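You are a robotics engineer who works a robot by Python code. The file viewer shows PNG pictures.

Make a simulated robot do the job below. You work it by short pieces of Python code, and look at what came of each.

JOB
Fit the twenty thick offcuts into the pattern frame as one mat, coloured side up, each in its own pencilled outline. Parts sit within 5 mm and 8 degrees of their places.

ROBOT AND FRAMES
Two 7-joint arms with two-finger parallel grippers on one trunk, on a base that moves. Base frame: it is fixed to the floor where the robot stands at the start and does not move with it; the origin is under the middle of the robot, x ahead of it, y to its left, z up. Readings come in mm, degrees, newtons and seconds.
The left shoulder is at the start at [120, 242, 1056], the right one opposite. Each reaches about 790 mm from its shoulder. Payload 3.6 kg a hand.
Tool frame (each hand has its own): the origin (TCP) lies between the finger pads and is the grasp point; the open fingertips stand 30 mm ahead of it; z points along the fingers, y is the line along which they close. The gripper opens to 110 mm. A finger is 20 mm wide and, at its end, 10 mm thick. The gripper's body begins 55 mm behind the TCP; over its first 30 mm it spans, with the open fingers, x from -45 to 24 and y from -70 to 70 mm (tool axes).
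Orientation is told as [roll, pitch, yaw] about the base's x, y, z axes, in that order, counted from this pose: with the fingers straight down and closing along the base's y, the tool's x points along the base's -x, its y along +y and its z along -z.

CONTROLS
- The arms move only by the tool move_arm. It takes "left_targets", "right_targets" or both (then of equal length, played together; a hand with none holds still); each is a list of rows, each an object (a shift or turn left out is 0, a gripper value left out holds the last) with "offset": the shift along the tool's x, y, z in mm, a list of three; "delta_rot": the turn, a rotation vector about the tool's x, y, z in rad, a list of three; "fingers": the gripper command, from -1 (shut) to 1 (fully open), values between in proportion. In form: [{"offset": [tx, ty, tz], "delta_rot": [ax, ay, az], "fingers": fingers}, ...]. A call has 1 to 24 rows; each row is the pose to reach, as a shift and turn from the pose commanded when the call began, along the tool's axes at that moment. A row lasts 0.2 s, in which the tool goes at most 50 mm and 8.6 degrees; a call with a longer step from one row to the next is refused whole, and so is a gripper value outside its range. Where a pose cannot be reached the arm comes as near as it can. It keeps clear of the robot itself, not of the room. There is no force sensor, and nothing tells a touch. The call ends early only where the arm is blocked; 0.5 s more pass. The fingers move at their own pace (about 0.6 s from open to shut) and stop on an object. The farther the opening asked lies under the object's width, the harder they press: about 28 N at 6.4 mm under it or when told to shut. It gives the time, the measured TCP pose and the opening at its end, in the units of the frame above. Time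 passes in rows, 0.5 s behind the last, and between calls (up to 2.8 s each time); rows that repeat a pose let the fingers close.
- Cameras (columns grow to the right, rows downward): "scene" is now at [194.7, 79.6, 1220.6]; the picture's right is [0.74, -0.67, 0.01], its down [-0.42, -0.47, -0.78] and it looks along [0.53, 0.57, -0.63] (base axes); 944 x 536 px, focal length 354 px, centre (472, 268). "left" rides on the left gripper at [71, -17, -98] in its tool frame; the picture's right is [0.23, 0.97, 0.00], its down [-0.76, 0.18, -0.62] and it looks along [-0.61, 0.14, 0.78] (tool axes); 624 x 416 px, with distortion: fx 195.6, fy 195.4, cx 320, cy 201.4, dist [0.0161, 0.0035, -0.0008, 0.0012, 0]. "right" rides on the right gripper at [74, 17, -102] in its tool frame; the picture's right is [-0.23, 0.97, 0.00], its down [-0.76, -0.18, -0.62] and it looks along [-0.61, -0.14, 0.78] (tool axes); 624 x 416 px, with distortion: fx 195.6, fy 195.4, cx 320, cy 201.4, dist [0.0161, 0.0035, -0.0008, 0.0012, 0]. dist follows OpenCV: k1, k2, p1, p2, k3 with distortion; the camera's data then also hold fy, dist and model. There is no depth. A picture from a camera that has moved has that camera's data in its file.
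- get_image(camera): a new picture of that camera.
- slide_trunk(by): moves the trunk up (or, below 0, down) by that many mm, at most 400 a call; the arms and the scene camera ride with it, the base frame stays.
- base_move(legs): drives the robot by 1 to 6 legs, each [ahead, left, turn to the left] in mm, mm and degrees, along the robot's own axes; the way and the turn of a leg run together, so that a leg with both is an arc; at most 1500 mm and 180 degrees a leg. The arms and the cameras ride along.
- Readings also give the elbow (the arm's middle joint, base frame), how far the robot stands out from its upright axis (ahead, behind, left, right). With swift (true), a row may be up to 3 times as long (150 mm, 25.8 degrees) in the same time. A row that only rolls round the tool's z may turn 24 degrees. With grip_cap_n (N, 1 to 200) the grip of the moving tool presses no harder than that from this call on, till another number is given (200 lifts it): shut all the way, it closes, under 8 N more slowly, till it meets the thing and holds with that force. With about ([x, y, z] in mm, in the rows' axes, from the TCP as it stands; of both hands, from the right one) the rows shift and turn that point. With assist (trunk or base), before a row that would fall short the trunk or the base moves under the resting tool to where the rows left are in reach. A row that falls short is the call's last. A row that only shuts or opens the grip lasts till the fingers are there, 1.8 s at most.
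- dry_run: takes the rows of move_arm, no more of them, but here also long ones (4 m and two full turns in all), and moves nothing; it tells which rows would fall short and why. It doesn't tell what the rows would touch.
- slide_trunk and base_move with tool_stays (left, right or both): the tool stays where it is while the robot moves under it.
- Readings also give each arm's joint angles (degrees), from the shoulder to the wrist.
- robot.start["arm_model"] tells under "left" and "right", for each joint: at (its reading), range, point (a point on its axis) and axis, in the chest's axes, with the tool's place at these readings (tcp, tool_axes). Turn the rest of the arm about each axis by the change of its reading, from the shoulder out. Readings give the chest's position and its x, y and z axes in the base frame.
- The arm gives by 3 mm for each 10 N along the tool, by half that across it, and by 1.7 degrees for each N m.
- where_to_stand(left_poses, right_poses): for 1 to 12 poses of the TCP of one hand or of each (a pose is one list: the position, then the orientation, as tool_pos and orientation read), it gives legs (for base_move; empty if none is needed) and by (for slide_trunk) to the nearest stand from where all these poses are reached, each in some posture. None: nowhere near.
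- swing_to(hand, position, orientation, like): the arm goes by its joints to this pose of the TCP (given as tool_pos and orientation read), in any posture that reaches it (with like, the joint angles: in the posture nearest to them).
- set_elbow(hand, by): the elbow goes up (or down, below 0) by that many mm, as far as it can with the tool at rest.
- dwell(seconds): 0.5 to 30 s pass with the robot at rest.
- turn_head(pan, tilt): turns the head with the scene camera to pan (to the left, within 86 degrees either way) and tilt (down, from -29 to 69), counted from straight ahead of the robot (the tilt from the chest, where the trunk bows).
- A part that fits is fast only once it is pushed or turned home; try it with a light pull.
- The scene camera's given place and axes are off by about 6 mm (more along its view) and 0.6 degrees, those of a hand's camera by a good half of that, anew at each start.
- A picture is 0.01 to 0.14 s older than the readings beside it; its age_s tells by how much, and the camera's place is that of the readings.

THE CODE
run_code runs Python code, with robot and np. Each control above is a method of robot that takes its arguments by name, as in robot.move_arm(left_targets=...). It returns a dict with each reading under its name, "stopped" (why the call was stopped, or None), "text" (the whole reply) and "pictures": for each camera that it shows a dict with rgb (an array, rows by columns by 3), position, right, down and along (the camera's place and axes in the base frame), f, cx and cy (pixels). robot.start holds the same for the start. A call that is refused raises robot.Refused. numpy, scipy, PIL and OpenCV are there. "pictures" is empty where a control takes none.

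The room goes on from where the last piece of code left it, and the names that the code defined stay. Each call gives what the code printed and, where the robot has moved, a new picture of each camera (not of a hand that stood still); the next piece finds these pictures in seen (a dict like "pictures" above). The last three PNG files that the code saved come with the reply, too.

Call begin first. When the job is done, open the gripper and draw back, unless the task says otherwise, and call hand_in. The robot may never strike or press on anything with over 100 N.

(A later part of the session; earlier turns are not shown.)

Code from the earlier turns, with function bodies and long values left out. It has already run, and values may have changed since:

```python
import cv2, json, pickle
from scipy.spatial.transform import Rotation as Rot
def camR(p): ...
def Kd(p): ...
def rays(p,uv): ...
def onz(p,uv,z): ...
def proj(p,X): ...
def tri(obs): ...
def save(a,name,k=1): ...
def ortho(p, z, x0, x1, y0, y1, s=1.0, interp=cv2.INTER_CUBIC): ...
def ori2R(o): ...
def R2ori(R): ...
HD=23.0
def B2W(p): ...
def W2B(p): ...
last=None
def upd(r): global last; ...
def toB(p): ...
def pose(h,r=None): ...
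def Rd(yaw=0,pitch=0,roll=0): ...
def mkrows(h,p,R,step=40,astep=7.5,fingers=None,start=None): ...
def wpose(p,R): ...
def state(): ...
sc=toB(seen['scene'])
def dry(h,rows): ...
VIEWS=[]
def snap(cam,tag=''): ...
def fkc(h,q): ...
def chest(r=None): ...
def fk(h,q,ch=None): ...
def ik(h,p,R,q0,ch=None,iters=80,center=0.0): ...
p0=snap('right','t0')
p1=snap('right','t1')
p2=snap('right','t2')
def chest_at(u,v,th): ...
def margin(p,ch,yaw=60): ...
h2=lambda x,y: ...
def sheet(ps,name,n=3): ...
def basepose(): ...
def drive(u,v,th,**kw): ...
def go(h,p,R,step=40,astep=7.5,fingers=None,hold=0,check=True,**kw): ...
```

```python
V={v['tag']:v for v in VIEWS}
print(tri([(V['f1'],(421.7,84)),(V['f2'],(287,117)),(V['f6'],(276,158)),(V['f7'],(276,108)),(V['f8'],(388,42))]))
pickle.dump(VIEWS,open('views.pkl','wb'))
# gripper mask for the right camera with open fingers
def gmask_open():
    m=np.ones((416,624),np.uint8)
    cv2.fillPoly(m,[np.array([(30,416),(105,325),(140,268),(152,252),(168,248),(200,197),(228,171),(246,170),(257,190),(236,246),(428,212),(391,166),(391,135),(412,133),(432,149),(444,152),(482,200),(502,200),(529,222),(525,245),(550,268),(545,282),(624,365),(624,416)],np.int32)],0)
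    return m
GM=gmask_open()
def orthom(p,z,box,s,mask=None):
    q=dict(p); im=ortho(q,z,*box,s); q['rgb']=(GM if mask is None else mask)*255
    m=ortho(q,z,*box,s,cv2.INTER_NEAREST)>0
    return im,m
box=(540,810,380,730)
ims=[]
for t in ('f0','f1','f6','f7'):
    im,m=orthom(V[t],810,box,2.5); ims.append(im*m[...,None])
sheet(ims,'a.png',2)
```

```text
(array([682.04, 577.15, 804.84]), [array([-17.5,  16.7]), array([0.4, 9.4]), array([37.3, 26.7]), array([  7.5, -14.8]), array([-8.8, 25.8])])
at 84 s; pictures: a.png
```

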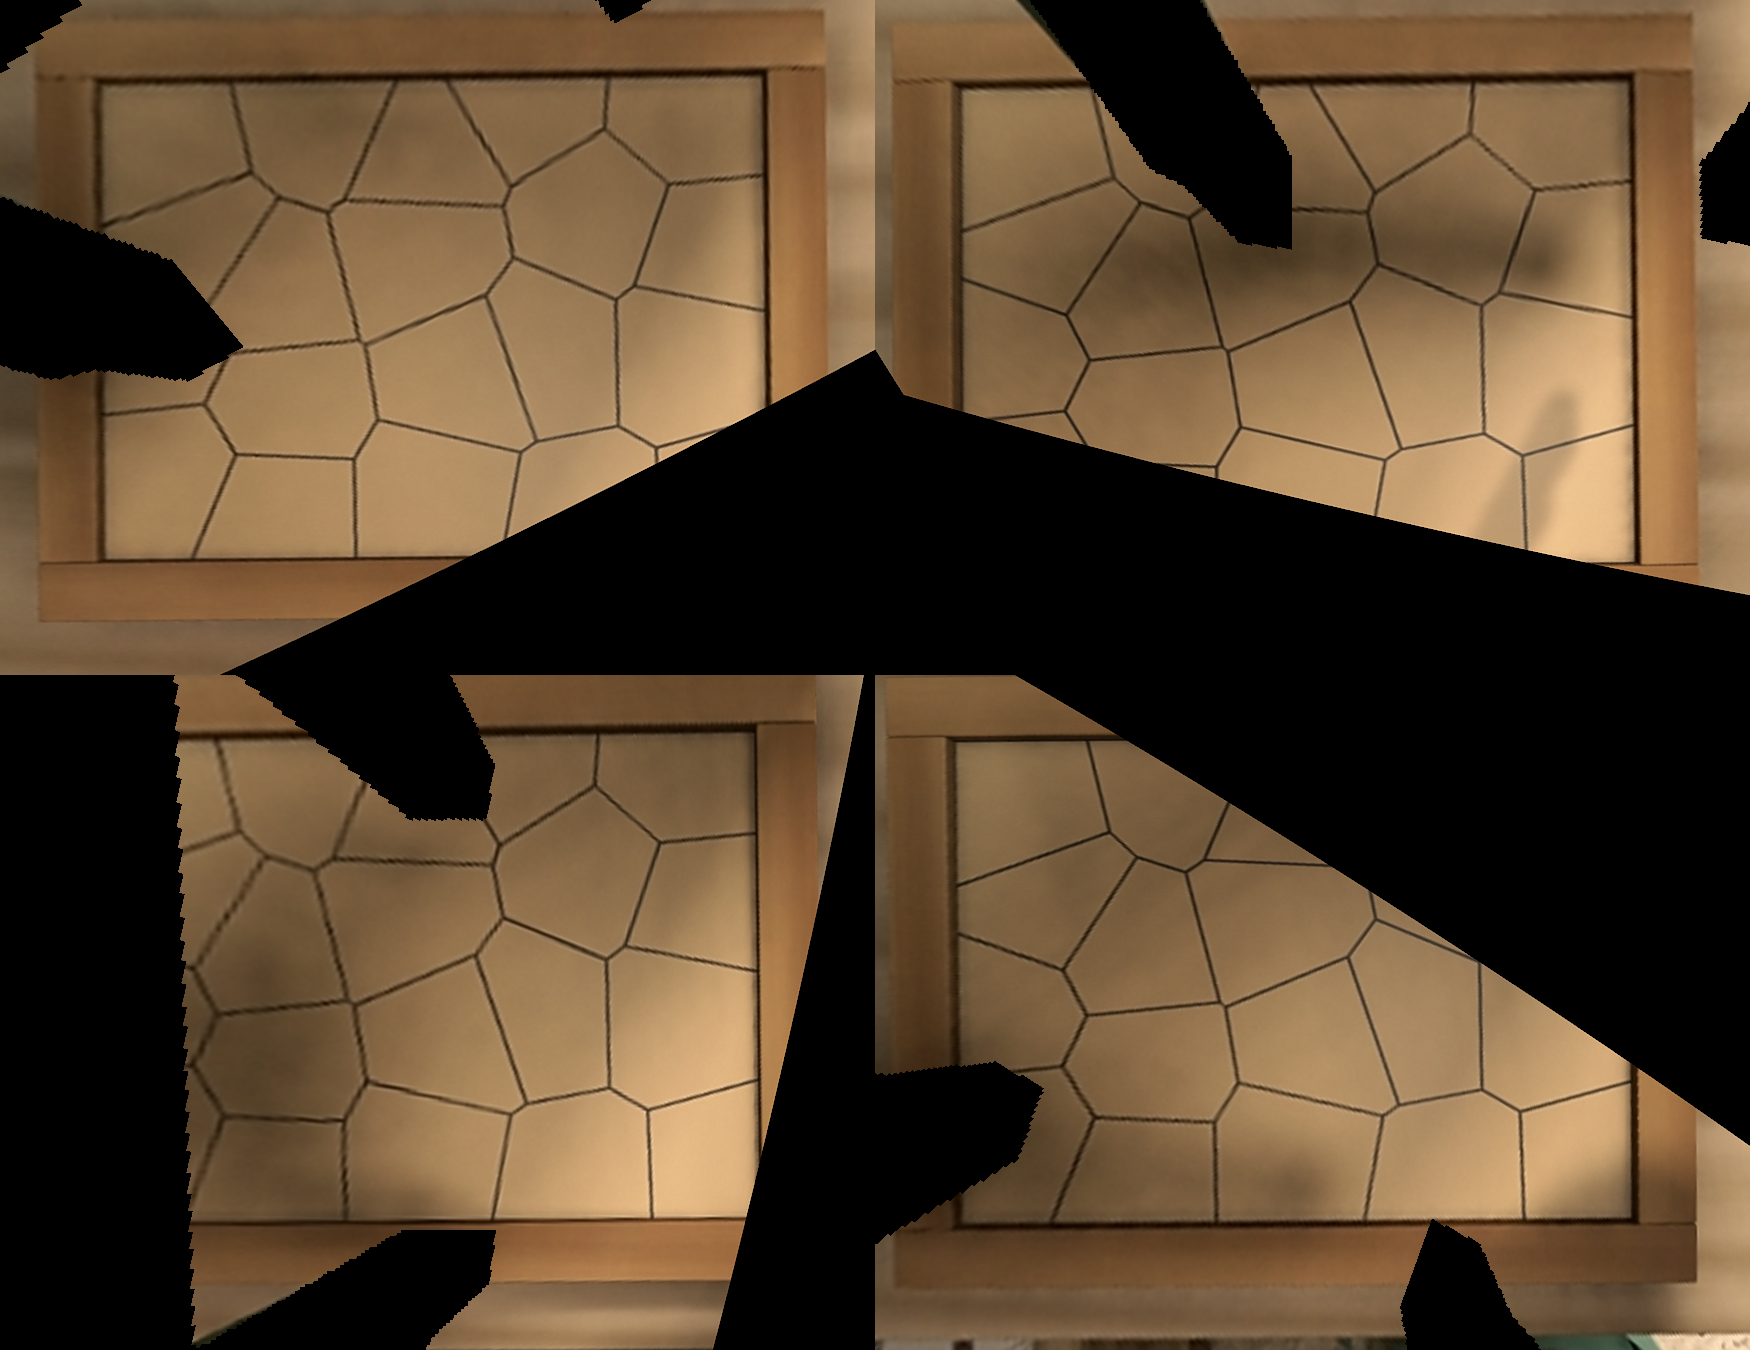

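```python
from scipy.optimize import least_squares
from scipy import ndimage as ndi, sparse
VP=dict(TL=(102,84),T1=(233,83),T2=(394,81),T3=(448,80),T4=(608,78),TR=(762,77),R1=(763,175),R2=(765,310),R3=(767,418),BR=(769,556),B4=(660,556),B3=(503,557),B2=(356,558),B1=(193,559),BL=(104,560),L3=(103,414),L2=(103,275),L1=(102,226),
a=(250,173),b=(278,198),c=(329,212),d=(345,201),e=(503,206),f=(511,186),g=(604,129),h=(669,184),i=(635,286),j=(616,299),k=(514,259),l=(486,296),m=(365,345),n=(359,340),o=(229,353),p=(206,309),q=(205,404),r=(235,454),s=(354,459),t=(378,420),u=(521,452),v=(537,441),w=(619,426),x=(657,448))
VN=list(VP); FV=np.array([[810-VP[k][1]/2.5,730-VP[k][0]/2.5] for k in VN])
CELLS=[[VN.index(x) for x in c.split()] for c in ['TL T1 a L1','T1 T2 d c b a','T2 T3 f e d','T3 T4 g f','T4 TR R1 h g','L1 a b p L2','b c n o p','c d e k l m n','f g h i j k e','h R1 R2 i','L2 p o q L3','o n m t s r q','m l v u t','l k j w v','j i R2 R3 x w','L3 q r B1 BL','r s B2 B1','s t u B3 B2','u v w x B4 B3','x R3 BR B4']]
ED={}
for ci,c in enumerate(CELLS):
    for a,b in zip(c,c[1:]+c[:1]): ED.setdefault((min(a,b),max(a,b)),[]).append(ci)
IE=[e for e in ED if len(ED[e])==2]; print(len(IE))
def samp(img,uv,order=1):
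    uv=np.asarray(uv); sh=uv.shape[:-1]; u=uv.reshape(-1,2)
    if img.ndim==2: return ndi.map_coordinates(img,[u[:,1],u[:,0]],order=order,mode='constant').reshape(sh)
    return np.stack([ndi.map_coordinates(img[...,c],[u[:,1],u[:,0]],order=order,mode='constant') for c in range(3)],-1).reshape(sh+(3,))
def P3(xy,z): xy=np.asarray(xy,float); return np.concatenate([xy,np.full(xy.shape[:-1]+(1,),z)],-1)
def projn(p,X): return proj(p,X.reshape(-1,3)).reshape(X.shape[:-1]+(2,))
def okmask(mask):
    m=mask.copy(); m[:3]=0;m[-3:]=0;m[:,:3]=0;m[:,-3:]=0; return m
def linepts(p,FV,z,rng_=2.5,shift=(0,0),mask=None,edges=None,step=2.0):
    g=np.log(p['rgb'].astype(np.float32).mean(2)+8); m=okmask(GM if mask is None else mask); out=[]
    ss=np.arange(-rng_-2,rng_+2.01,0.2)
    for ei,(a,b) in enumerate(IE):
        if edges is not None and ei not in edges: continue
        A,B=FV[a]+shift,FV[b]+shift; L=np.linalg.norm(B-A); d=(B-A)/L; n=np.array([-d[1],d[0]])
        ts=np.arange(3.0,L-(3.0 if max(a,b)>17 and min(a,b)>17 else 3.0),step)
        if min(a,b)<18: ts=ts[ts>5]
        if not len(ts): continue
        X=A+ts[:,None,None]*d+ss[None,:,None]*n
        uv=projn(p,P3(X,z)); ok=(samp(m,uv,0)>0).all(1)
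        I=samp(g,uv)
        for k in np.where(ok)[0]:
            pr=I[k]; base=np.linspace(pr[:3].mean(),pr[-3:].mean(),len(pr)); dk=base-pr
            j=np.argmax(dk)
            if dk[j]<0.15 or abs(ss[j])>rng_ or abs(base[0]-base[-1])>0.25: continue
            w=np.clip(dk-0.35*dk[j],0,None)*(np.abs(ss-ss[j])<2.2); s0=(w*ss).sum()/w.sum()
            sc_=np.linalg.norm(uv[k,-1]-uv[k,0])/(ss[-1]-ss[0])
            out.append((ei,*proj(p,P3(A+ts[k]*d+s0*n,z))[0],min(sc_,1.3)))
    return np.array(out).reshape(-1,4)
def coarse(p,FV,z):
    g=np.log(p['rgb'].astype(np.float32).mean(2)+8); dk=np.clip(ndi.median_filter(g,7)-g,0,.5)*okmask(GM); dk=ndi.gaussian_filter(dk,1.2)
    X=np.concatenate([np.linspace(FV[a],FV[b],int(np.linalg.norm(FV[a]-FV[b])/3)+2) for a,b in IE])
    best=max((samp(dk,proj(p,P3(X+[du,dv],z))).sum(),du,dv) for du in range(-12,13) for dv in range(-12,13))
    return np.array(best[1:],float)
FVW=[V['f%d'%i] for i in range(9)]
for p in FVW:
    sh=coarse(p,FV,810); p['lp']=linepts(p,FV,810,3,sh); print(p['tag'],sh,len(p['lp']))
def corr(p,he,dv=None):
    C=camR(p); U,_,Vt=np.linalg.svd(C); C=U@Vt
    pos=p['position']+C@he[:3]; C=C@Rot.from_rotvec(np.radians(he[3:6])).as_matrix()
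    if dv is not None: pos=pos+dv[:3]; C=Rot.from_rotvec(np.radians(dv[3:6])).as_matrix()@C
    q=dict(p); q['position']=pos; q['right'],q['down'],q['along']=C.T
    return q
IEa=np.array(IE)
def lineres(q,lp,FV,z):
    X=onz(q,lp[:,1:3],z)[:,:2]; e=IEa[lp[:,0].astype(int)]; A=FV[e[:,0]];d=FV[e[:,1]]-A; d/=np.linalg.norm(d,axis=1)[:,None]
    return ((X-A)[:,1]*d[:,0]-(X-A)[:,0]*d[:,1])*lp[:,3]
def ba_frame(views,FV0,z0,he0,sp=1.0,sa=0.15):
    n=len(views)
    def un(x): return x[:6],x[6],x[7:7+FV0.size].reshape(-1,2),x[7+FV0.size:].reshape(n,6)
    def f(x):
        he,z,F,dv=un(x)
        r=[lineres(corr(p,he,dv[i]),p['lp'],F,z)/0.4 for i,p in enumerate(views)]
        return np.concatenate(r+[(dv/[sp,sp,sp,sa,sa,sa]).ravel(),he/[4,4,4,1,1,1],(F-FV0).ravel()/20])
    s=least_squares(f,np.r_[he0,z0,FV0.ravel(),np.zeros(6*n)],loss='soft_l1',max_nfev=25)
    he,z,F,dv=un(s.x)
    for i,p in enumerate(views): print(p['tag'],dv[i],'rms',np.std(lineres(corr(p,he,dv[i]),p['lp'],F,z)).round(2))
    return he,z,F,dv
HE,ZF,FV1,dv=ba_frame(FVW,FV,810,np.zeros(6))
print(HE,ZF)
```

```text
43
f0 [0. 0.] 568
f1 [-3.  5.] 518
f2 [-2. -4.] 570
f3 [-6.  5.] 255
f4 [-6. -5.] 339
f5 [ 1. -2.] 364
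f6 [6. 4.] 557
f7 [6. 6.] 462
f8 [-2.  5.] 482
f0 [ 0.1  -0.23 -0.12  0.06  0.01 -0.  ] rms 0.1
f1 [ 0.81  0.22  0.25  0.01 -0.06 -0.01] rms 0.08
f2 [ 0.56 -0.13  0.45  0.02  0.06  0.1 ] rms 0.08
f3 [-0.91 -0.54  0.25  0.05  0.06 -0.1 ] rms 0.05
f4 [-1.06  0.08  0.02 -0.09  0.17 -0.08] rms 0.06
f5 [-0.27  0.35 -0.39  0.09 -0.01  0.05] rms 0.09
f6 [ 0.05  0.84 -0.33  0.16  0.1   0.  ] rms 0.11
f7 [ 0.33 -0.73  0.25  0.09 -0.06  0.04] rms 0.08
f8 [ 0.08 -0.07 -0.39 -0.01  0.02 -0.01] rms 0.08
[ 2.41  3.36  2.29 -0.33  0.16  0.19] 825.7853933342177
at 84 s; pictures: none, as the robot has not moved
```

```python
FV=FV1
PP=dict(A0=[(880,105),(908,105),(945,167),(932,200),(900,202),(853,148)],A1=[(982,138),(1003,120),(1063,135),(1043,205)],A2=[(1113,122),(1142,110),(1197,148),(1187,197),(1106,168)],A3=[(1278,117),(1326,155),(1320,180),(1228,185),(1220,170)],
B0=[(860,254),(950,246),(931,308),(864,312)],B1=[(1042,231),(1076,310),(1066,320),(984,298),(977,264)],B2=[(1111,245),(1197,258),(1188,315),(1132,310),(1104,280)],B3=[(1243,238),(1324,250),(1317,300),(1295,325),(1223,290)],
C0=[(897,353),(921,357),(946,432),(872,441),(859,416)],C1=[(1025,352),(1074,393),(1072,424),(1010,446),(979,406)],C2=[(1128,358),(1209,389),(1175,443),(1118,433),(1106,412)],C3=[(1291,351),(1328,394),(1292,450),(1275,454),(1222,403)],
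D0=[(907,484),(935,500),(939,560),(860,556),(886,494)],D1=[(997,503),(1065,486),(1082,530),(1000,571),(982,560)],D2=[(1159,480),(1201,539),(1131,571),(1116,523)],D3=[(1252,486),(1322,513),(1298,569),(1243,546)],
E0=[(860,626),(949,614),(934,692),(860,680)],E1=[(995,606),(1020,607),(1086,650),(1037,709),(1029,707),(976,633)],E2=[(1142,610),(1167,610),(1200,677),(1193,687),(1106,675)],E3=[(1283,607),(1314,625),(1317,692),(1226,668),(1270,612)])
def area(P): x,y=P.T; return .5*np.sum(x*np.roll(y,-1)-y*np.roll(x,-1))
def cen(P):
    x,y=P.T; c=x*np.roll(y,-1)-y*np.roll(x,-1); return np.array([((x+np.roll(x,-1))*c).sum(),((y+np.roll(y,-1))*c).sum()])/(3*c.sum())
def ccw(P): P=np.asarray(P,float); return P if area(P)>0 else P[::-1].copy()
def rot2(a): a=np.radians(a); return np.array([[np.cos(a),-np.sin(a)],[np.sin(a),np.cos(a)]])
PI={}
for k,v in PP.items():
    v=np.array(v,float); X=np.c_[1050-v[:,1]/1.5,800-v[:,0]/1.5,np.full(len(v),800.)]
    PI[k]=ccw(onz(sc,proj(sc,X),805)[:,:2])
CP=[ccw(FV[c]) for c in CELLS]
AN=np.radians(np.arange(360)); DIRS=np.c_[np.cos(AN),np.sin(AN)]
def sup(P): return ((P-cen(P))@DIRS.T).max(0)
def match(P,Q):
    a,b=sup(P),sup(Q); best=[]
    D=np.stack([a-np.roll(b,s) for s in range(360)]); m=D.mean(1); e=np.sqrt(D.var(1)+0.3*(m+1.0)**2); s=np.argmin(e)
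    return e[s],s,m[s]
M={}
for k,P in PI.items():
    r=sorted([(match(P,ccw(Q*[1,mi])),ci,mi) for ci,Q in enumerate(CP) for mi in (1,-1)],key=lambda t:t[0][0])
    M[k]=r; print(k,cen(P).round(),[(ci,mi,round(float(m[0]),2),int(m[1]),round(float(m[2]),1)) for m,ci,mi in r[:3]])
print(sorted(M[k][0][1] for k in M))
```

```text
A0 [940. 199.] [(11, -1, 1.7, 307, 0.8), (11, 1, 1.85, 124, 0.8), (13, -1, 2.42, 47, -0.7)]
A1 [940. 117.] [(3, 1, 1.07, 130, -2.1), (10, 1, 2.86, 161, -2.9), (12, 1, 3.09, 326, -5.0)]
A2 [940.  34.] [(15, 1, 2.18, 74, -4.2), (11, 1, 2.2, 148, -0.1), (11, -1, 2.5, 332, -0.1)]
A3 [937. -48.] [(5, 1, 1.4, 165, -1.2), (5, -1, 2.12, 203, -1.2), (13, 1, 2.78, 72, -2.3)]
B0 [858. 199.] [(16, 1, 1.12, 184, -2.7), (13, 1, 2.39, 267, -1.7), (12, 1, 2.82, 74, -2.1)]
B1 [858. 116.] [(12, 1, 0.89, 2, -0.8), (6, -1, 2.45, 219, 0.9), (10, 1, 2.59, 199, 1.3)]
B2 [857.  34.] [(11, 1, 2.1, 343, -0.5), (13, -1, 2.4, 94, -2.0), (11, -1, 2.44, 168, -0.5)]
B3 [858. -48.] [(17, 1, 1.34, 168, -2.5), (14, -1, 2.13, 345, -3.6), (15, -1, 2.19, 245, -2.0)]
C0 [776. 198.] [(6, 1, 0.54, 2, -0.5), (6, -1, 1.48, 115, -0.5), (2, 1, 1.5, 116, -0.4)]
C1 [776. 115.] [(8, 1, 0.99, 163, -0.8), (8, -1, 2.01, 88, -0.8), (6, -1, 2.22, 244, -0.2)]
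C2 [776.  33.] [(18, 1, 1.25, 158, -2.5), (19, -1, 2.08, 251, -3.3), (16, 1, 2.1, 162, -1.6)]
C3 [776. -50.] [(9, 1, 1.82, 228, -0.6), (0, -1, 2.04, 234, -2.9), (18, 1, 2.06, 221, -1.4)]
D0 [694. 197.] [(10, 1, 0.63, 88, -2.0), (12, 1, 2.5, 252, -4.0), (6, 1, 2.58, 353, -2.3)]
D1 [694. 115.] [(13, 1, 0.81, 99, -0.8), (4, -1, 2.34, 203, -3.9), (5, 1, 2.74, 192, 0.3)]
D2 [693.  32.] [(9, 1, 2.25, 37, -4.8), (10, -1, 2.44, 32, -2.1), (6, -1, 2.52, 131, -2.5)]
D3 [694. -50.] [(10, -1, 2.69, 69, -2.6), (11, 1, 2.85, 329, -2.7), (9, -1, 3.02, 153, -5.2)]
E0 [612. 198.] [(0, 1, 1.42, 168, -3.1), (12, -1, 2.26, 184, -0.2), (19, 1, 2.28, 349, -2.6)]
E1 [612. 115.] [(7, 1, 0.92, 125, -0.0), (7, -1, 1.42, 333, -0.0), (14, 1, 1.96, 138, -2.4)]
E2 [611.  32.] [(2, 1, 0.91, 355, -1.0), (6, 1, 1.87, 241, -1.1), (2, -1, 2.02, 357, -1.0)]
E3 [612. -51.] [(1, 1, 1.18, 165, -2.4), (10, 1, 2.06, 77, 0.2), (2, -1, 2.08, 344, -0.2)]
[0, 1, 2, 3, 5, 6, 7, 8, 9, 9, 10, 10, 11, 11, 12, 13, 15, 16, 17, 18]
at 84 s; pictures: none, as the robot has not moved
```

```python
for i,p in enumerate(FVW): p['dv']=dv[i]
def cc(p): return corr(p,HE,p.get('dv'))
def mosaic(views,z,box,s):
    acc=0;ws=0
    for p in views:
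        q=cc(p); im,m=orthom(q,z,box,s,okmask(GM))
        H,W=m.shape; U=box[1]-(np.arange(H)+.5)/s; Vv=box[3]-(np.arange(W)+.5)/s
        d2=(U[:,None]-q['position'][0])**2+(Vv[None]-q['position'][1])**2
        w=m*(1/(1+d2/60**2))**4*np.clip(ndi.distance_transform_edt(m)/10,0,1)
        acc=acc+im*w[...,None]; ws=ws+w
    return (acc/(ws[...,None]+1e-12)).astype(np.uint8)
def topx(P,box,s): P=np.asarray(P); return np.c_[(box[3]-P[:,1])*s-.5,(box[1]-P[:,0])*s-.5]
def dpoly(im,P,box,s,col=(0,255,0),closed=True):
    cv2.polylines(im,[np.round(topx(P,box,s)*16).astype(np.int32)],closed,col,1,cv2.LINE_AA,4)
FB=(550,800,385,710)
im=mosaic(FVW,ZF,FB,5)
for ci,P in enumerate(CP):
    dpoly(im,P,FB,5); cv2.putText(im,str(ci),tuple(topx([cen(P)],FB,5)[0].astype(int).tolist()),0,1,(0,0,255),2)
save(im,'a.png')
TV=[v for v in VIEWS if v['tag'].startswith('t') and v['tag']!='t2b']
TB=(560,995,-100,250)
im=mosaic(TV,805,TB,3.5)
for k,P in PI.items(): dpoly(im,P,TB,3.5)
save(im,'b.png')
```

```text
at 84 s; pictures: a.png, b.png
```

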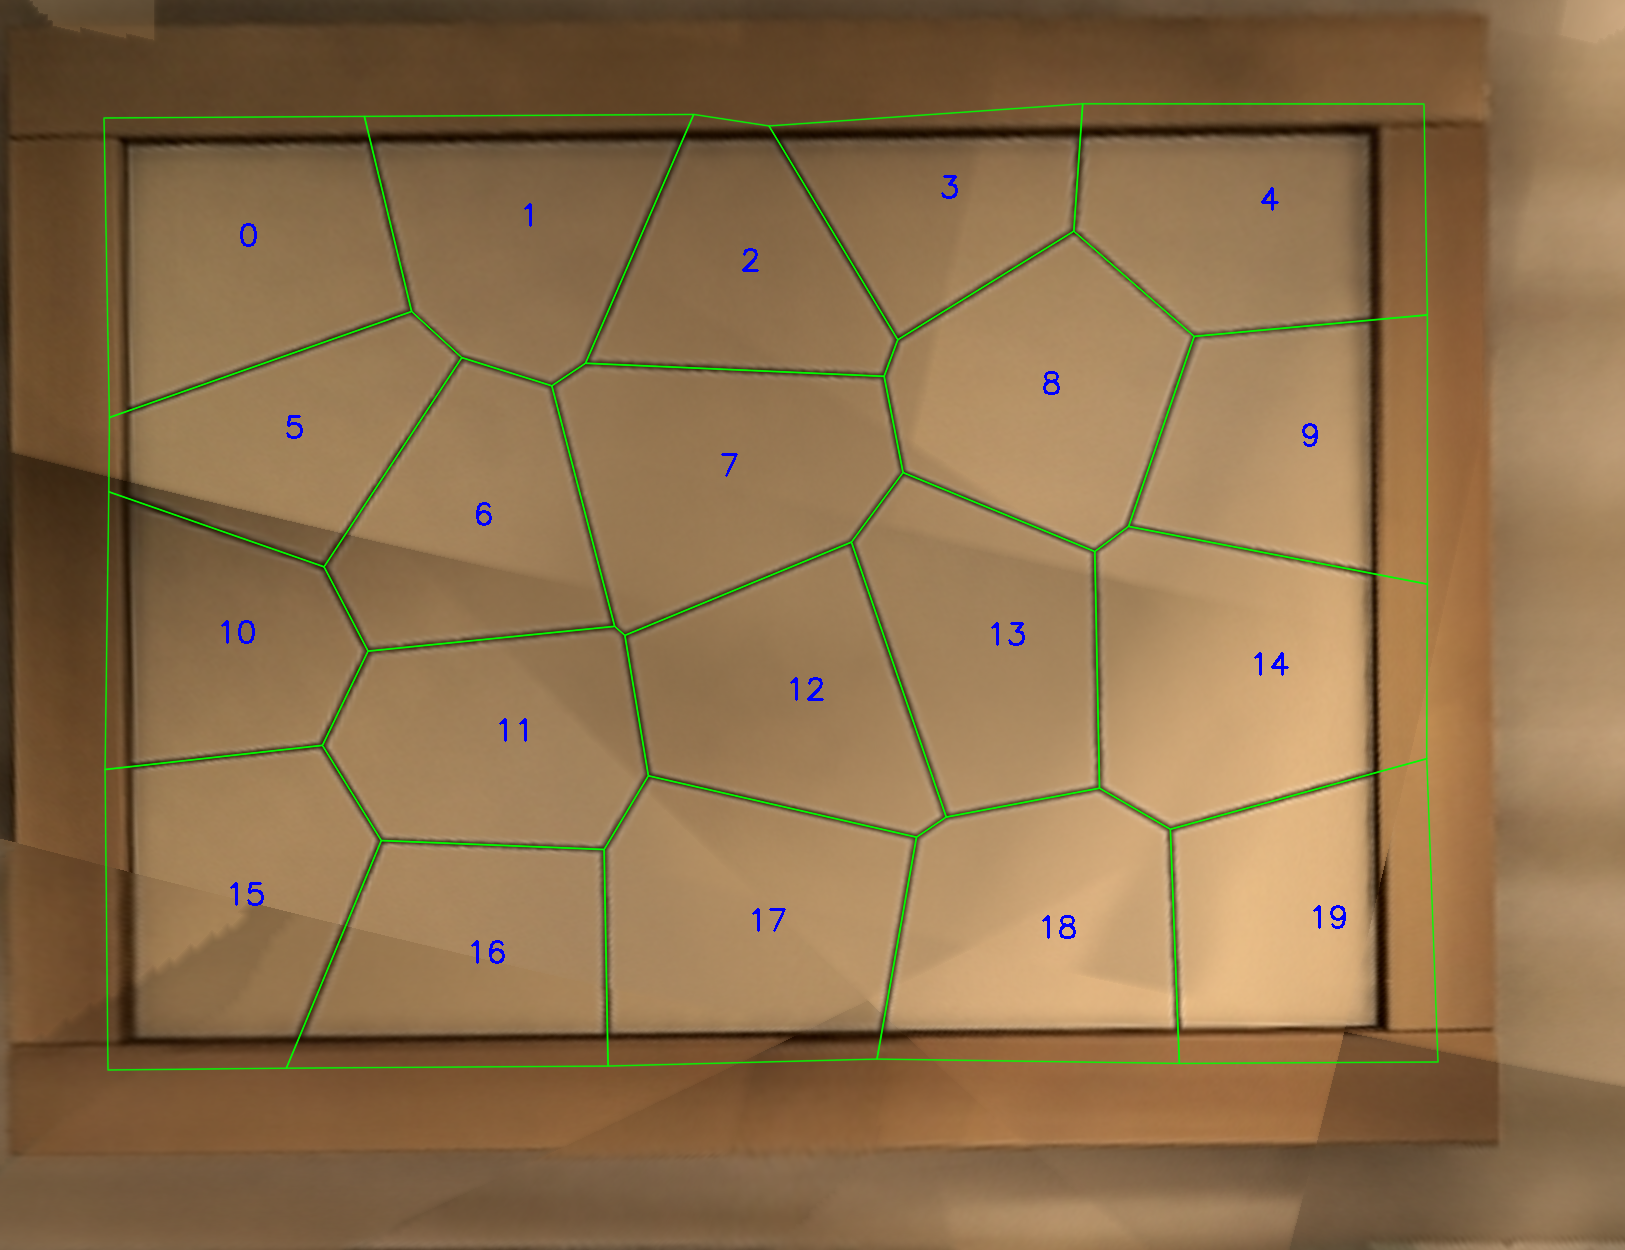

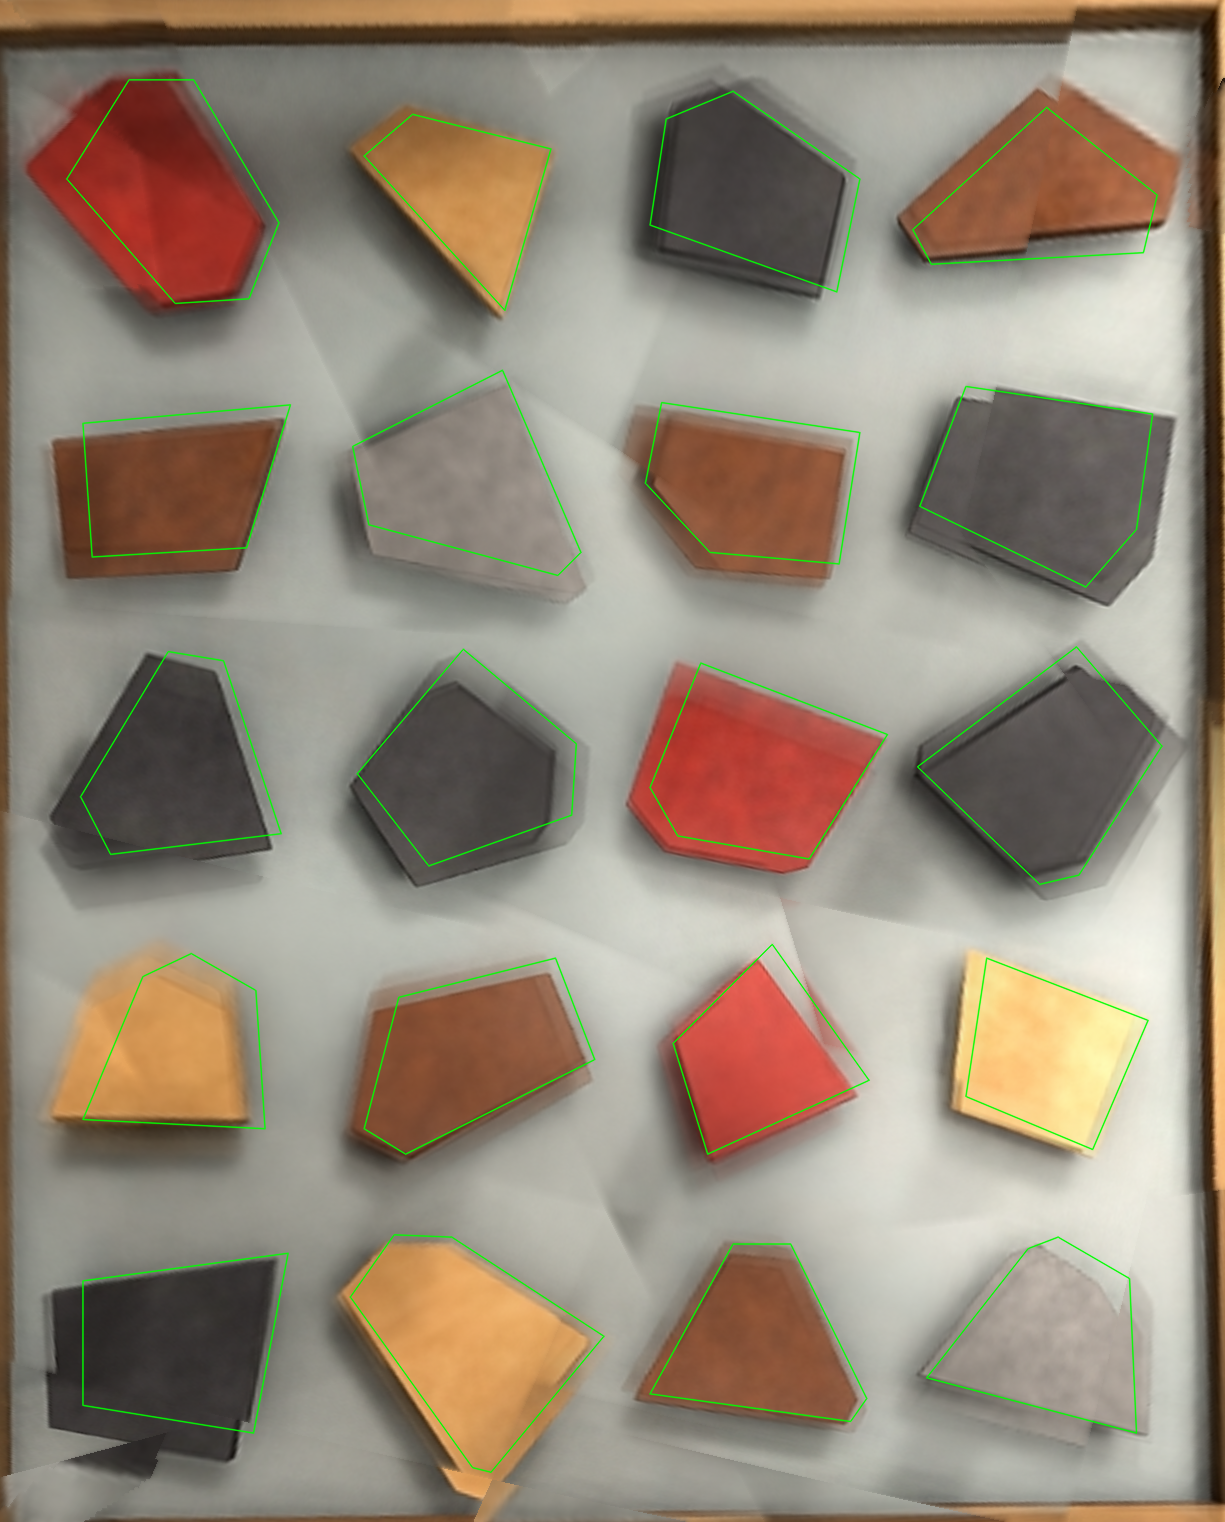

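```python
c_=lambda p:corr(p,HE)
for obs in ([(p0,h2(681,211)),(p1,h2(643,312)),(p2,h2(540,141))],[(p0,h2(608,270)),(p1,h2(586,243)),(p2,h2(621,47))],[(p0,h2(517,88)),(p1,h2(745,167)),(p2,h2(693,247))],[(p0,h2(697,15)),(p1,h2(760,316)),(p2,h2(557,290))]):
    print(tri([(c_(p),uv) for p,uv in obs]))
def frompx(uv,box,s): uv=np.asarray(uv,float); return np.c_[box[1]-(uv[:,1]+.5)/s,box[3]-(uv[:,0]+.5)/s]
cor=frompx([(126,140),(1374,131),(1381,1029),(132,1039)],FB,5); print(cor,np.linalg.norm(cor-np.roll(cor,1,0),axis=1))
def isect(A,B,C,D):
    t=np.linalg.solve(np.c_[B-A,C-D],C-A); return A+t[0]*(B-A)
def setborder(cor):
    for k,c in zip(('TL','TR','BR','BL'),cor): FV[VN.index(k)]=c
    for a,b in IE:
        if a<18:
            s={'T':0,'R':1,'B':2,'L':3}[VN[a][0]]
            FV[a]=isect(FV[a].copy(),FV[b],cor[s],cor[(s+1)%4])
    return [ccw(FV[c]) for c in CELLS]
CP=setborder(cor)
def rematch():
    M={}
    for k,P in PI.items():
        r=sorted([(match(P,ccw(Q*[1,mi])),ci,mi) for ci,Q in enumerate(CP) for mi in (1,-1)],key=lambda t:t[0][0])
        M[k]=r; print(k,cen(P).round(),[(ci,mi,round(float(m[0]),2),int(m[1]),round(float(m[2]),1)) for m,ci,mi in r[:3]])
    print(sorted(M[k][0][1] for k in M)); return M
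M=rematch()
im=mosaic(TV,818,TB,3.5); save(im,'b.png')
```

```text
(array([661.07,  48.19, 824.96]), [array([-1. , -0.6]), array([-0.2,  0.1]), array([-1.1, -0.4])])
(array([681.35,   5.03, 823.11]), [array([-0.8, -0.7]), array([-0.3,  0.4]), array([-0.7, -0.6])])
(array([599.87, -10.35, 824.96]), [array([-1. , -0.8]), array([-0.4,  0.3]), array([-0.5, -0.2])])
(array([596.36,  65.05, 827.6 ]), [array([-0.5, -0.6]), array([-0.1,  0.1]), array([-0.2, -0.2])])
[[771.9 684.7]
 [773.7 435.1]
 [594.1 433.7]
 [592.1 683.5]] [179.8  249.61 179.61 249.81]
A0 [940. 199.] [(11, -1, 1.7, 307, 0.8), (11, 1, 1.85, 124, 0.8), (15, 1, 2.26, 50, -0.1)]
A1 [940. 117.] [(3, 1, 0.48, 132, -0.5), (1, -1, 2.54, 134, -3.5), (2, -1, 2.79, 311, -2.6)]
A2 [940.  34.] [(15, 1, 1.36, 73, -1.1), (18, -1, 1.94, 342, -1.5), (4, 1, 2.15, 160, 0.1)]
A3 [937. -48.] [(5, 1, 0.89, 165, -0.3), (5, -1, 2.44, 204, -0.3), (13, 1, 2.78, 72, -2.3)]
B0 [858. 199.] [(16, 1, 0.63, 185, -0.3), (4, -1, 1.98, 7, 0.0), (18, 1, 1.98, 182, -1.5)]
B1 [858. 116.] [(12, 1, 0.89, 2, -0.8), (6, -1, 2.45, 219, 0.9), (0, -1, 2.84, 16, -0.9)]
B2 [857.  34.] [(4, 1, 0.69, 351, -0.3), (15, 1, 1.94, 261, -1.4), (16, -1, 2.08, 172, -0.6)]
B3 [858. -48.] [(17, 1, 0.56, 169, -0.9), (14, -1, 1.56, 344, -1.1), (17, -1, 1.86, 337, -0.9)]
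C0 [776. 198.] [(6, 1, 0.54, 2, -0.5), (6, -1, 1.48, 115, -0.5), (2, 1, 1.78, 116, 0.2)]
C1 [776. 115.] [(8, 1, 0.99, 163, -0.8), (14, -1, 1.93, 40, -3.1), (8, -1, 2.01, 88, -0.8)]
C2 [776.  33.] [(18, 1, 0.72, 158, -0.4), (15, -1, 1.73, 68, -0.0), (19, -1, 2.33, 251, 2.5)]
C3 [776. -50.] [(14, 1, 1.15, 45, -1.2), (0, -1, 1.69, 234, -0.0), (17, -1, 1.84, 220, -1.0)]
D0 [694. 197.] [(10, 1, 0.77, 87, -0.1), (1, 1, 2.2, 176, -2.5), (9, 1, 2.48, 6, -0.9)]
D1 [694. 115.] [(13, 1, 0.81, 99, -0.8), (4, -1, 2.18, 202, 0.9), (16, 1, 2.36, 19, 0.6)]
D2 [693.  32.] [(9, -1, 0.61, 114, -1.1), (9, 1, 0.97, 35, -1.1), (19, -1, 2.31, 122, -0.7)]
D3 [694. -50.] [(19, 1, 0.49, 67, -1.2), (9, -1, 1.99, 154, -1.5), (9, 1, 2.09, 75, -1.5)]
E0 [612. 198.] [(0, 1, 0.64, 169, -0.3), (14, -1, 2.19, 357, -1.5), (17, 1, 2.23, 185, -1.2)]
E1 [612. 115.] [(7, 1, 0.92, 125, -0.0), (7, -1, 1.42, 333, -0.0), (17, 1, 2.78, 143, 0.3)]
E2 [611.  32.] [(2, 1, 0.54, 355, -0.4), (2, -1, 1.75, 356, -0.4), (1, 1, 1.82, 174, -1.3)]
E3 [612. -51.] [(1, 1, 0.84, 165, -0.4), (2, -1, 1.72, 344, 0.5), (2, 1, 1.89, 345, 0.5)]
[0, 1, 2, 3, 4, 5, 6, 7, 8, 9, 10, 11, 12, 13, 14, 15, 16, 17, 18, 19]
at 84 s; pictures: b.png
```

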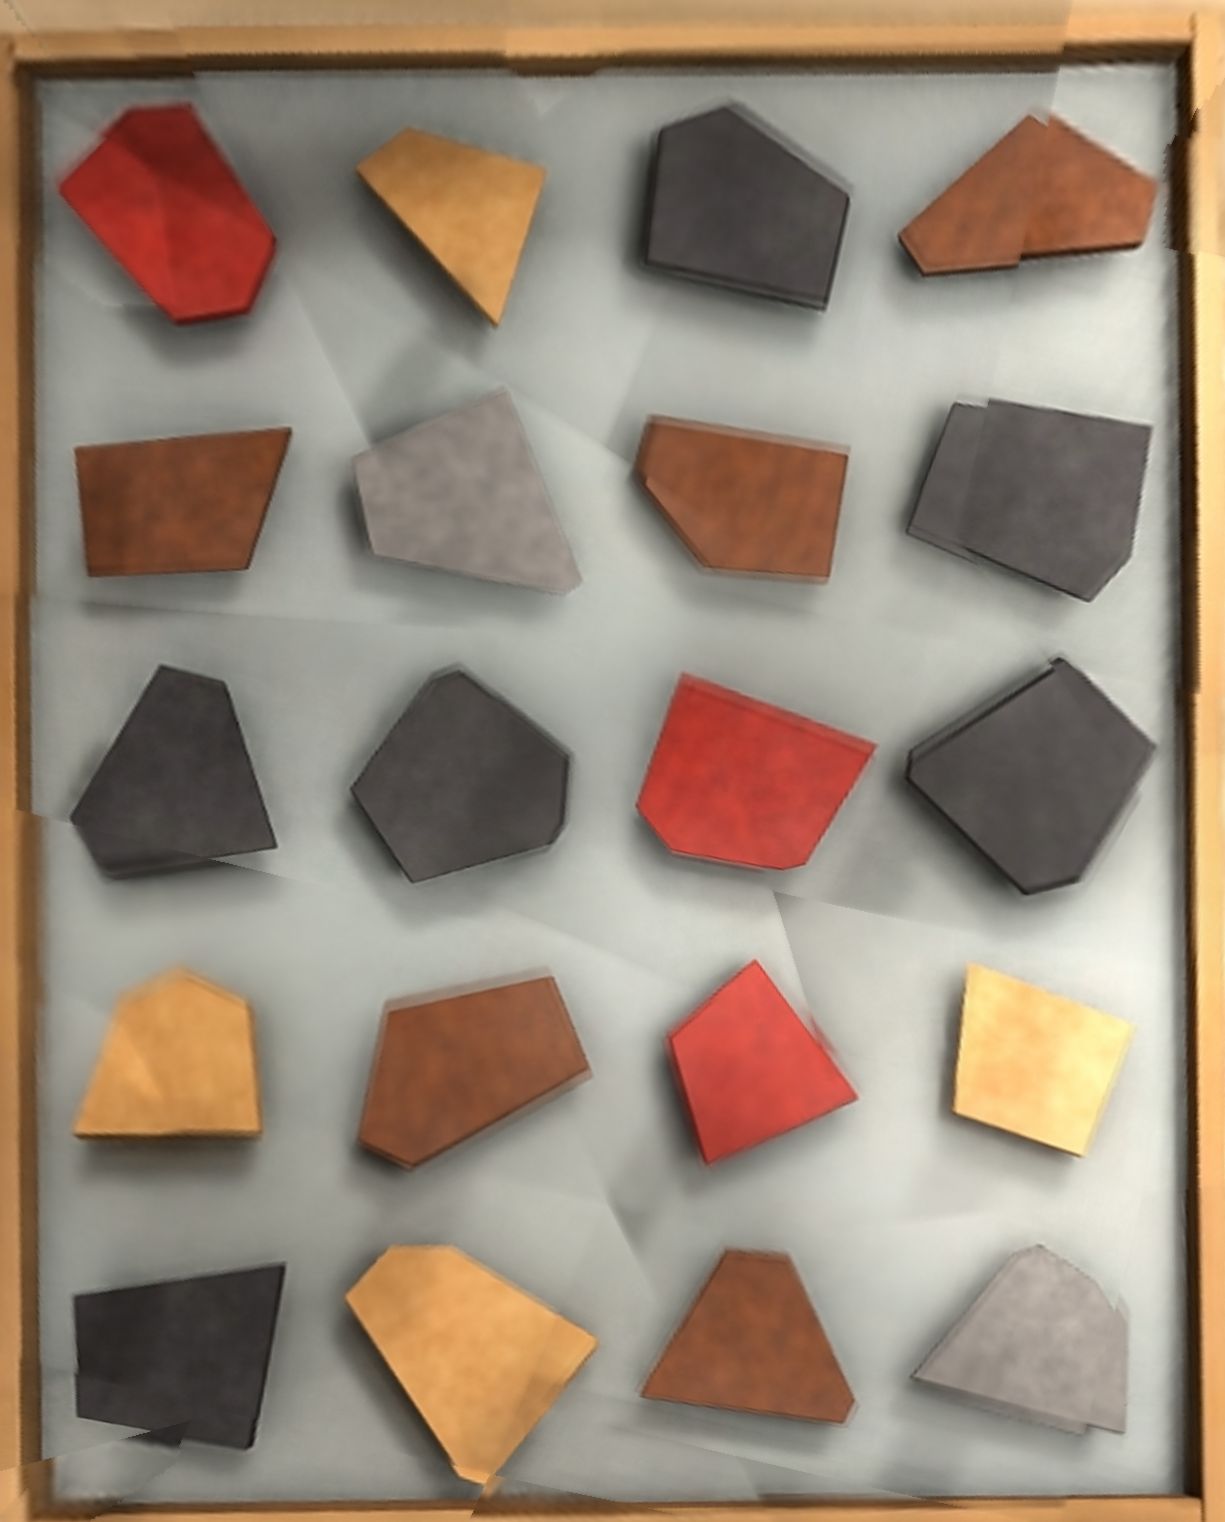

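```python
def inset(P,d):
    # convex polygon inset by half-plane clipping
    P=ccw(P); Q=P.copy(); ds=np.broadcast_to(d,len(P))
    for A,B,dd in zip(P,np.roll(P,-1,0),ds):
        e=(B-A)/np.linalg.norm(B-A); n=np.array([e[1],-e[0]]); s=(Q-A)@n+dd; N=[]
        for i in range(len(Q)):
            j=(i+1)%len(Q)
            if s[i]<=0: N.append(Q[i])
            if s[i]*s[j]<0: N.append(Q[i]+(Q[j]-Q[i])*s[i]/(s[i]-s[j]))
        Q=np.array(N)
    return Q
CC=[cen(P) for P in CP]
SH=[P-c for P,c in zip(CP,CC)]   # cell shapes about their centres
def place(S,x): return S@rot2(x[2]).T+x[:2]
def enorm(P):
    e=np.roll(P,-1,0)-P; L=np.linalg.norm(e,axis=1); e=e/L[:,None]; return e,np.c_[e[:,1],-e[:,0]],L
def edgepts(q,P,zt,th,d=0.5,rng_=2.5,mask=None,step=2.0,T=None,minc=18,both=True):
    # P: cell polygon as placed; returns edge, u, v, weight, kind(0 top edge, 1 bottom edge of a visible side)
    img=q['rgb'].astype(np.float32); m=okmask(GM if mask is None else mask); out=[]
    E,N,L=enorm(P); ss=np.arange(-rng_-1.6,rng_+1.61,0.2)
    for i in range(len(P)):
        if L[i]<7: continue
        side=(q['position'][:2]-P[i])@N[i]; kind=int(side>0)
        if kind and not both: continue
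        z=zt-th*kind
        ts=np.arange(3,L[i]-3+.01,step)
        X=P[i]+ts[:,None,None]*E[i]+(ss[None,:,None]-d)*N[i]
        X3=P3(X,z)
        if ((X3-q['position'])@q['along']).min()<20: continue
        uv=projn(q,X3); ok=(samp(m,uv,0)>0).all(1)
        if not ok.any(): continue
        I=samp(img,uv)
        tg=projn(q,X3[:,len(ss)//2]+np.r_[E[i],0])-uv[:,len(ss)//2]; tg/=np.linalg.norm(tg,axis=1)[:,None]
        for k in np.where(ok)[0]:
            dd=uv[k,-1]-uv[k,0]; sc_=abs(dd[0]*tg[k,1]-dd[1]*tg[k,0])/(ss[-1]-ss[0])
            if sc_<0.55: continue
            g=np.linalg.norm(ndi.gaussian_filter1d(I[k],2.0,axis=0,order=1,mode='nearest'),axis=1)/0.2/sc_
            j=np.argmax(g*(np.abs(ss)<=rng_+0.2))
            if g[j]<minc or abs(ss[j])>rng_: continue
            w=np.clip(g-0.5*g[j],0,None)*(np.abs(ss-ss[j])<1.5/min(sc_,1)); s0=(w*ss).sum()/w.sum()
            out.append((i,np.interp(s0,ss,uv[k,:,0]),np.interp(s0,ss,uv[k,:,1]),min(sc_,1.4),kind))
    return np.array(out).reshape(-1,5)
def edgeres(q,ep,P,zt,th,d):
    X=onz(q,ep[:,1:3],zt-th*ep[:,4])[:,:2]; E,N,L=enorm(P); i=ep[:,0].astype(int)
    return (((X-P[i])*N[i]).sum(1)+d)*ep[:,3]
PC={k:[m for m in M[k] if m[2]==1][0] for k in M}
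CELL={k:PC[k][1] for k in PC}; PIECE={v:k for k,v in CELL.items()}
gu=dict(A=932,B=850,C=772,D=692,E=611)
ZT=824.;TH=4.;GAP=0.5
PX={}
for k in PI:
    # re-project the rough outline to the true height
    X=PI[k]; c=cen(X); c=np.array([612+ (4-'ABCDE'.index(k[0]))*79.5+3, 198-int(k[1])*80.5-2])
    PX[k]=np.r_[c,PC[k][0][1]]
im=mosaic(TV,824,TB,3.5)
# coarse pose from the mosaic: gradient match
gm=np.linalg.norm(np.stack([ndi.gaussian_gradient_magnitude(im[...,c].astype(np.float32),2.5) for c in range(3)],-1),axis=-1)
def contour(P,step=1.5): return np.concatenate([np.linspace(a,b,int(np.linalg.norm(a-b)/step)+2)[:-1] for a,b in zip(P,np.roll(P,-1,0))])
for k in PX:
    Cn=contour(inset(SH[CELL[k]],0.5)); x=PX[k]
    best=max((samp(gm,topx(place(Cn,x+[a,b,t]),TB,3.5)).mean(),a,b,t) for a in range(-9,10) for b in range(-7,8) for t in (-6,-3,0,3,6))
    PX[k]=x+best[1:]
    dpoly(im,place(SH[CELL[k]],PX[k]),TB,3.5)
save(im,'b.png'); print({k:(CELL[k],PX[k].tolist()) for k in PX})
```

```text
{'A0': (11, [932.0, 198.0, 127.0]), 'A1': (3, [934.0, 118.5, 132.0]), 'A2': (15, [932.0, 37.0, 76.0]), 'A3': (5, [934.0, -44.5, 165.0]), 'B0': (16, [851.5, 197.0, 185.0]), 'B1': (12, [852.5, 116.5, 2.0]), 'B2': (4, [853.5, 36.0, 351.0]), 'B3': (17, [854.5, -44.5, 169.0]), 'C0': (6, [771.0, 198.0, 2.0]), 'C1': (8, [772.0, 117.5, 163.0]), 'C2': (18, [772.0, 37.0, 158.0]), 'C3': (14, [771.0, -45.5, 45.0]), 'D0': (10, [689.5, 197.0, 93.0]), 'D1': (13, [689.5, 115.5, 99.0]), 'D2': (9, [689.5, 35.0, 35.0]), 'D3': (19, [691.5, -45.5, 67.0]), 'E0': (0, [608.0, 196.0, 169.0]), 'E1': (7, [609.0, 116.5, 125.0]), 'E2': (2, [610.0, 35.0, 355.0]), 'E3': (1, [611.0, -46.5, 162.0])}
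at 84 s; pictures: b.png
```

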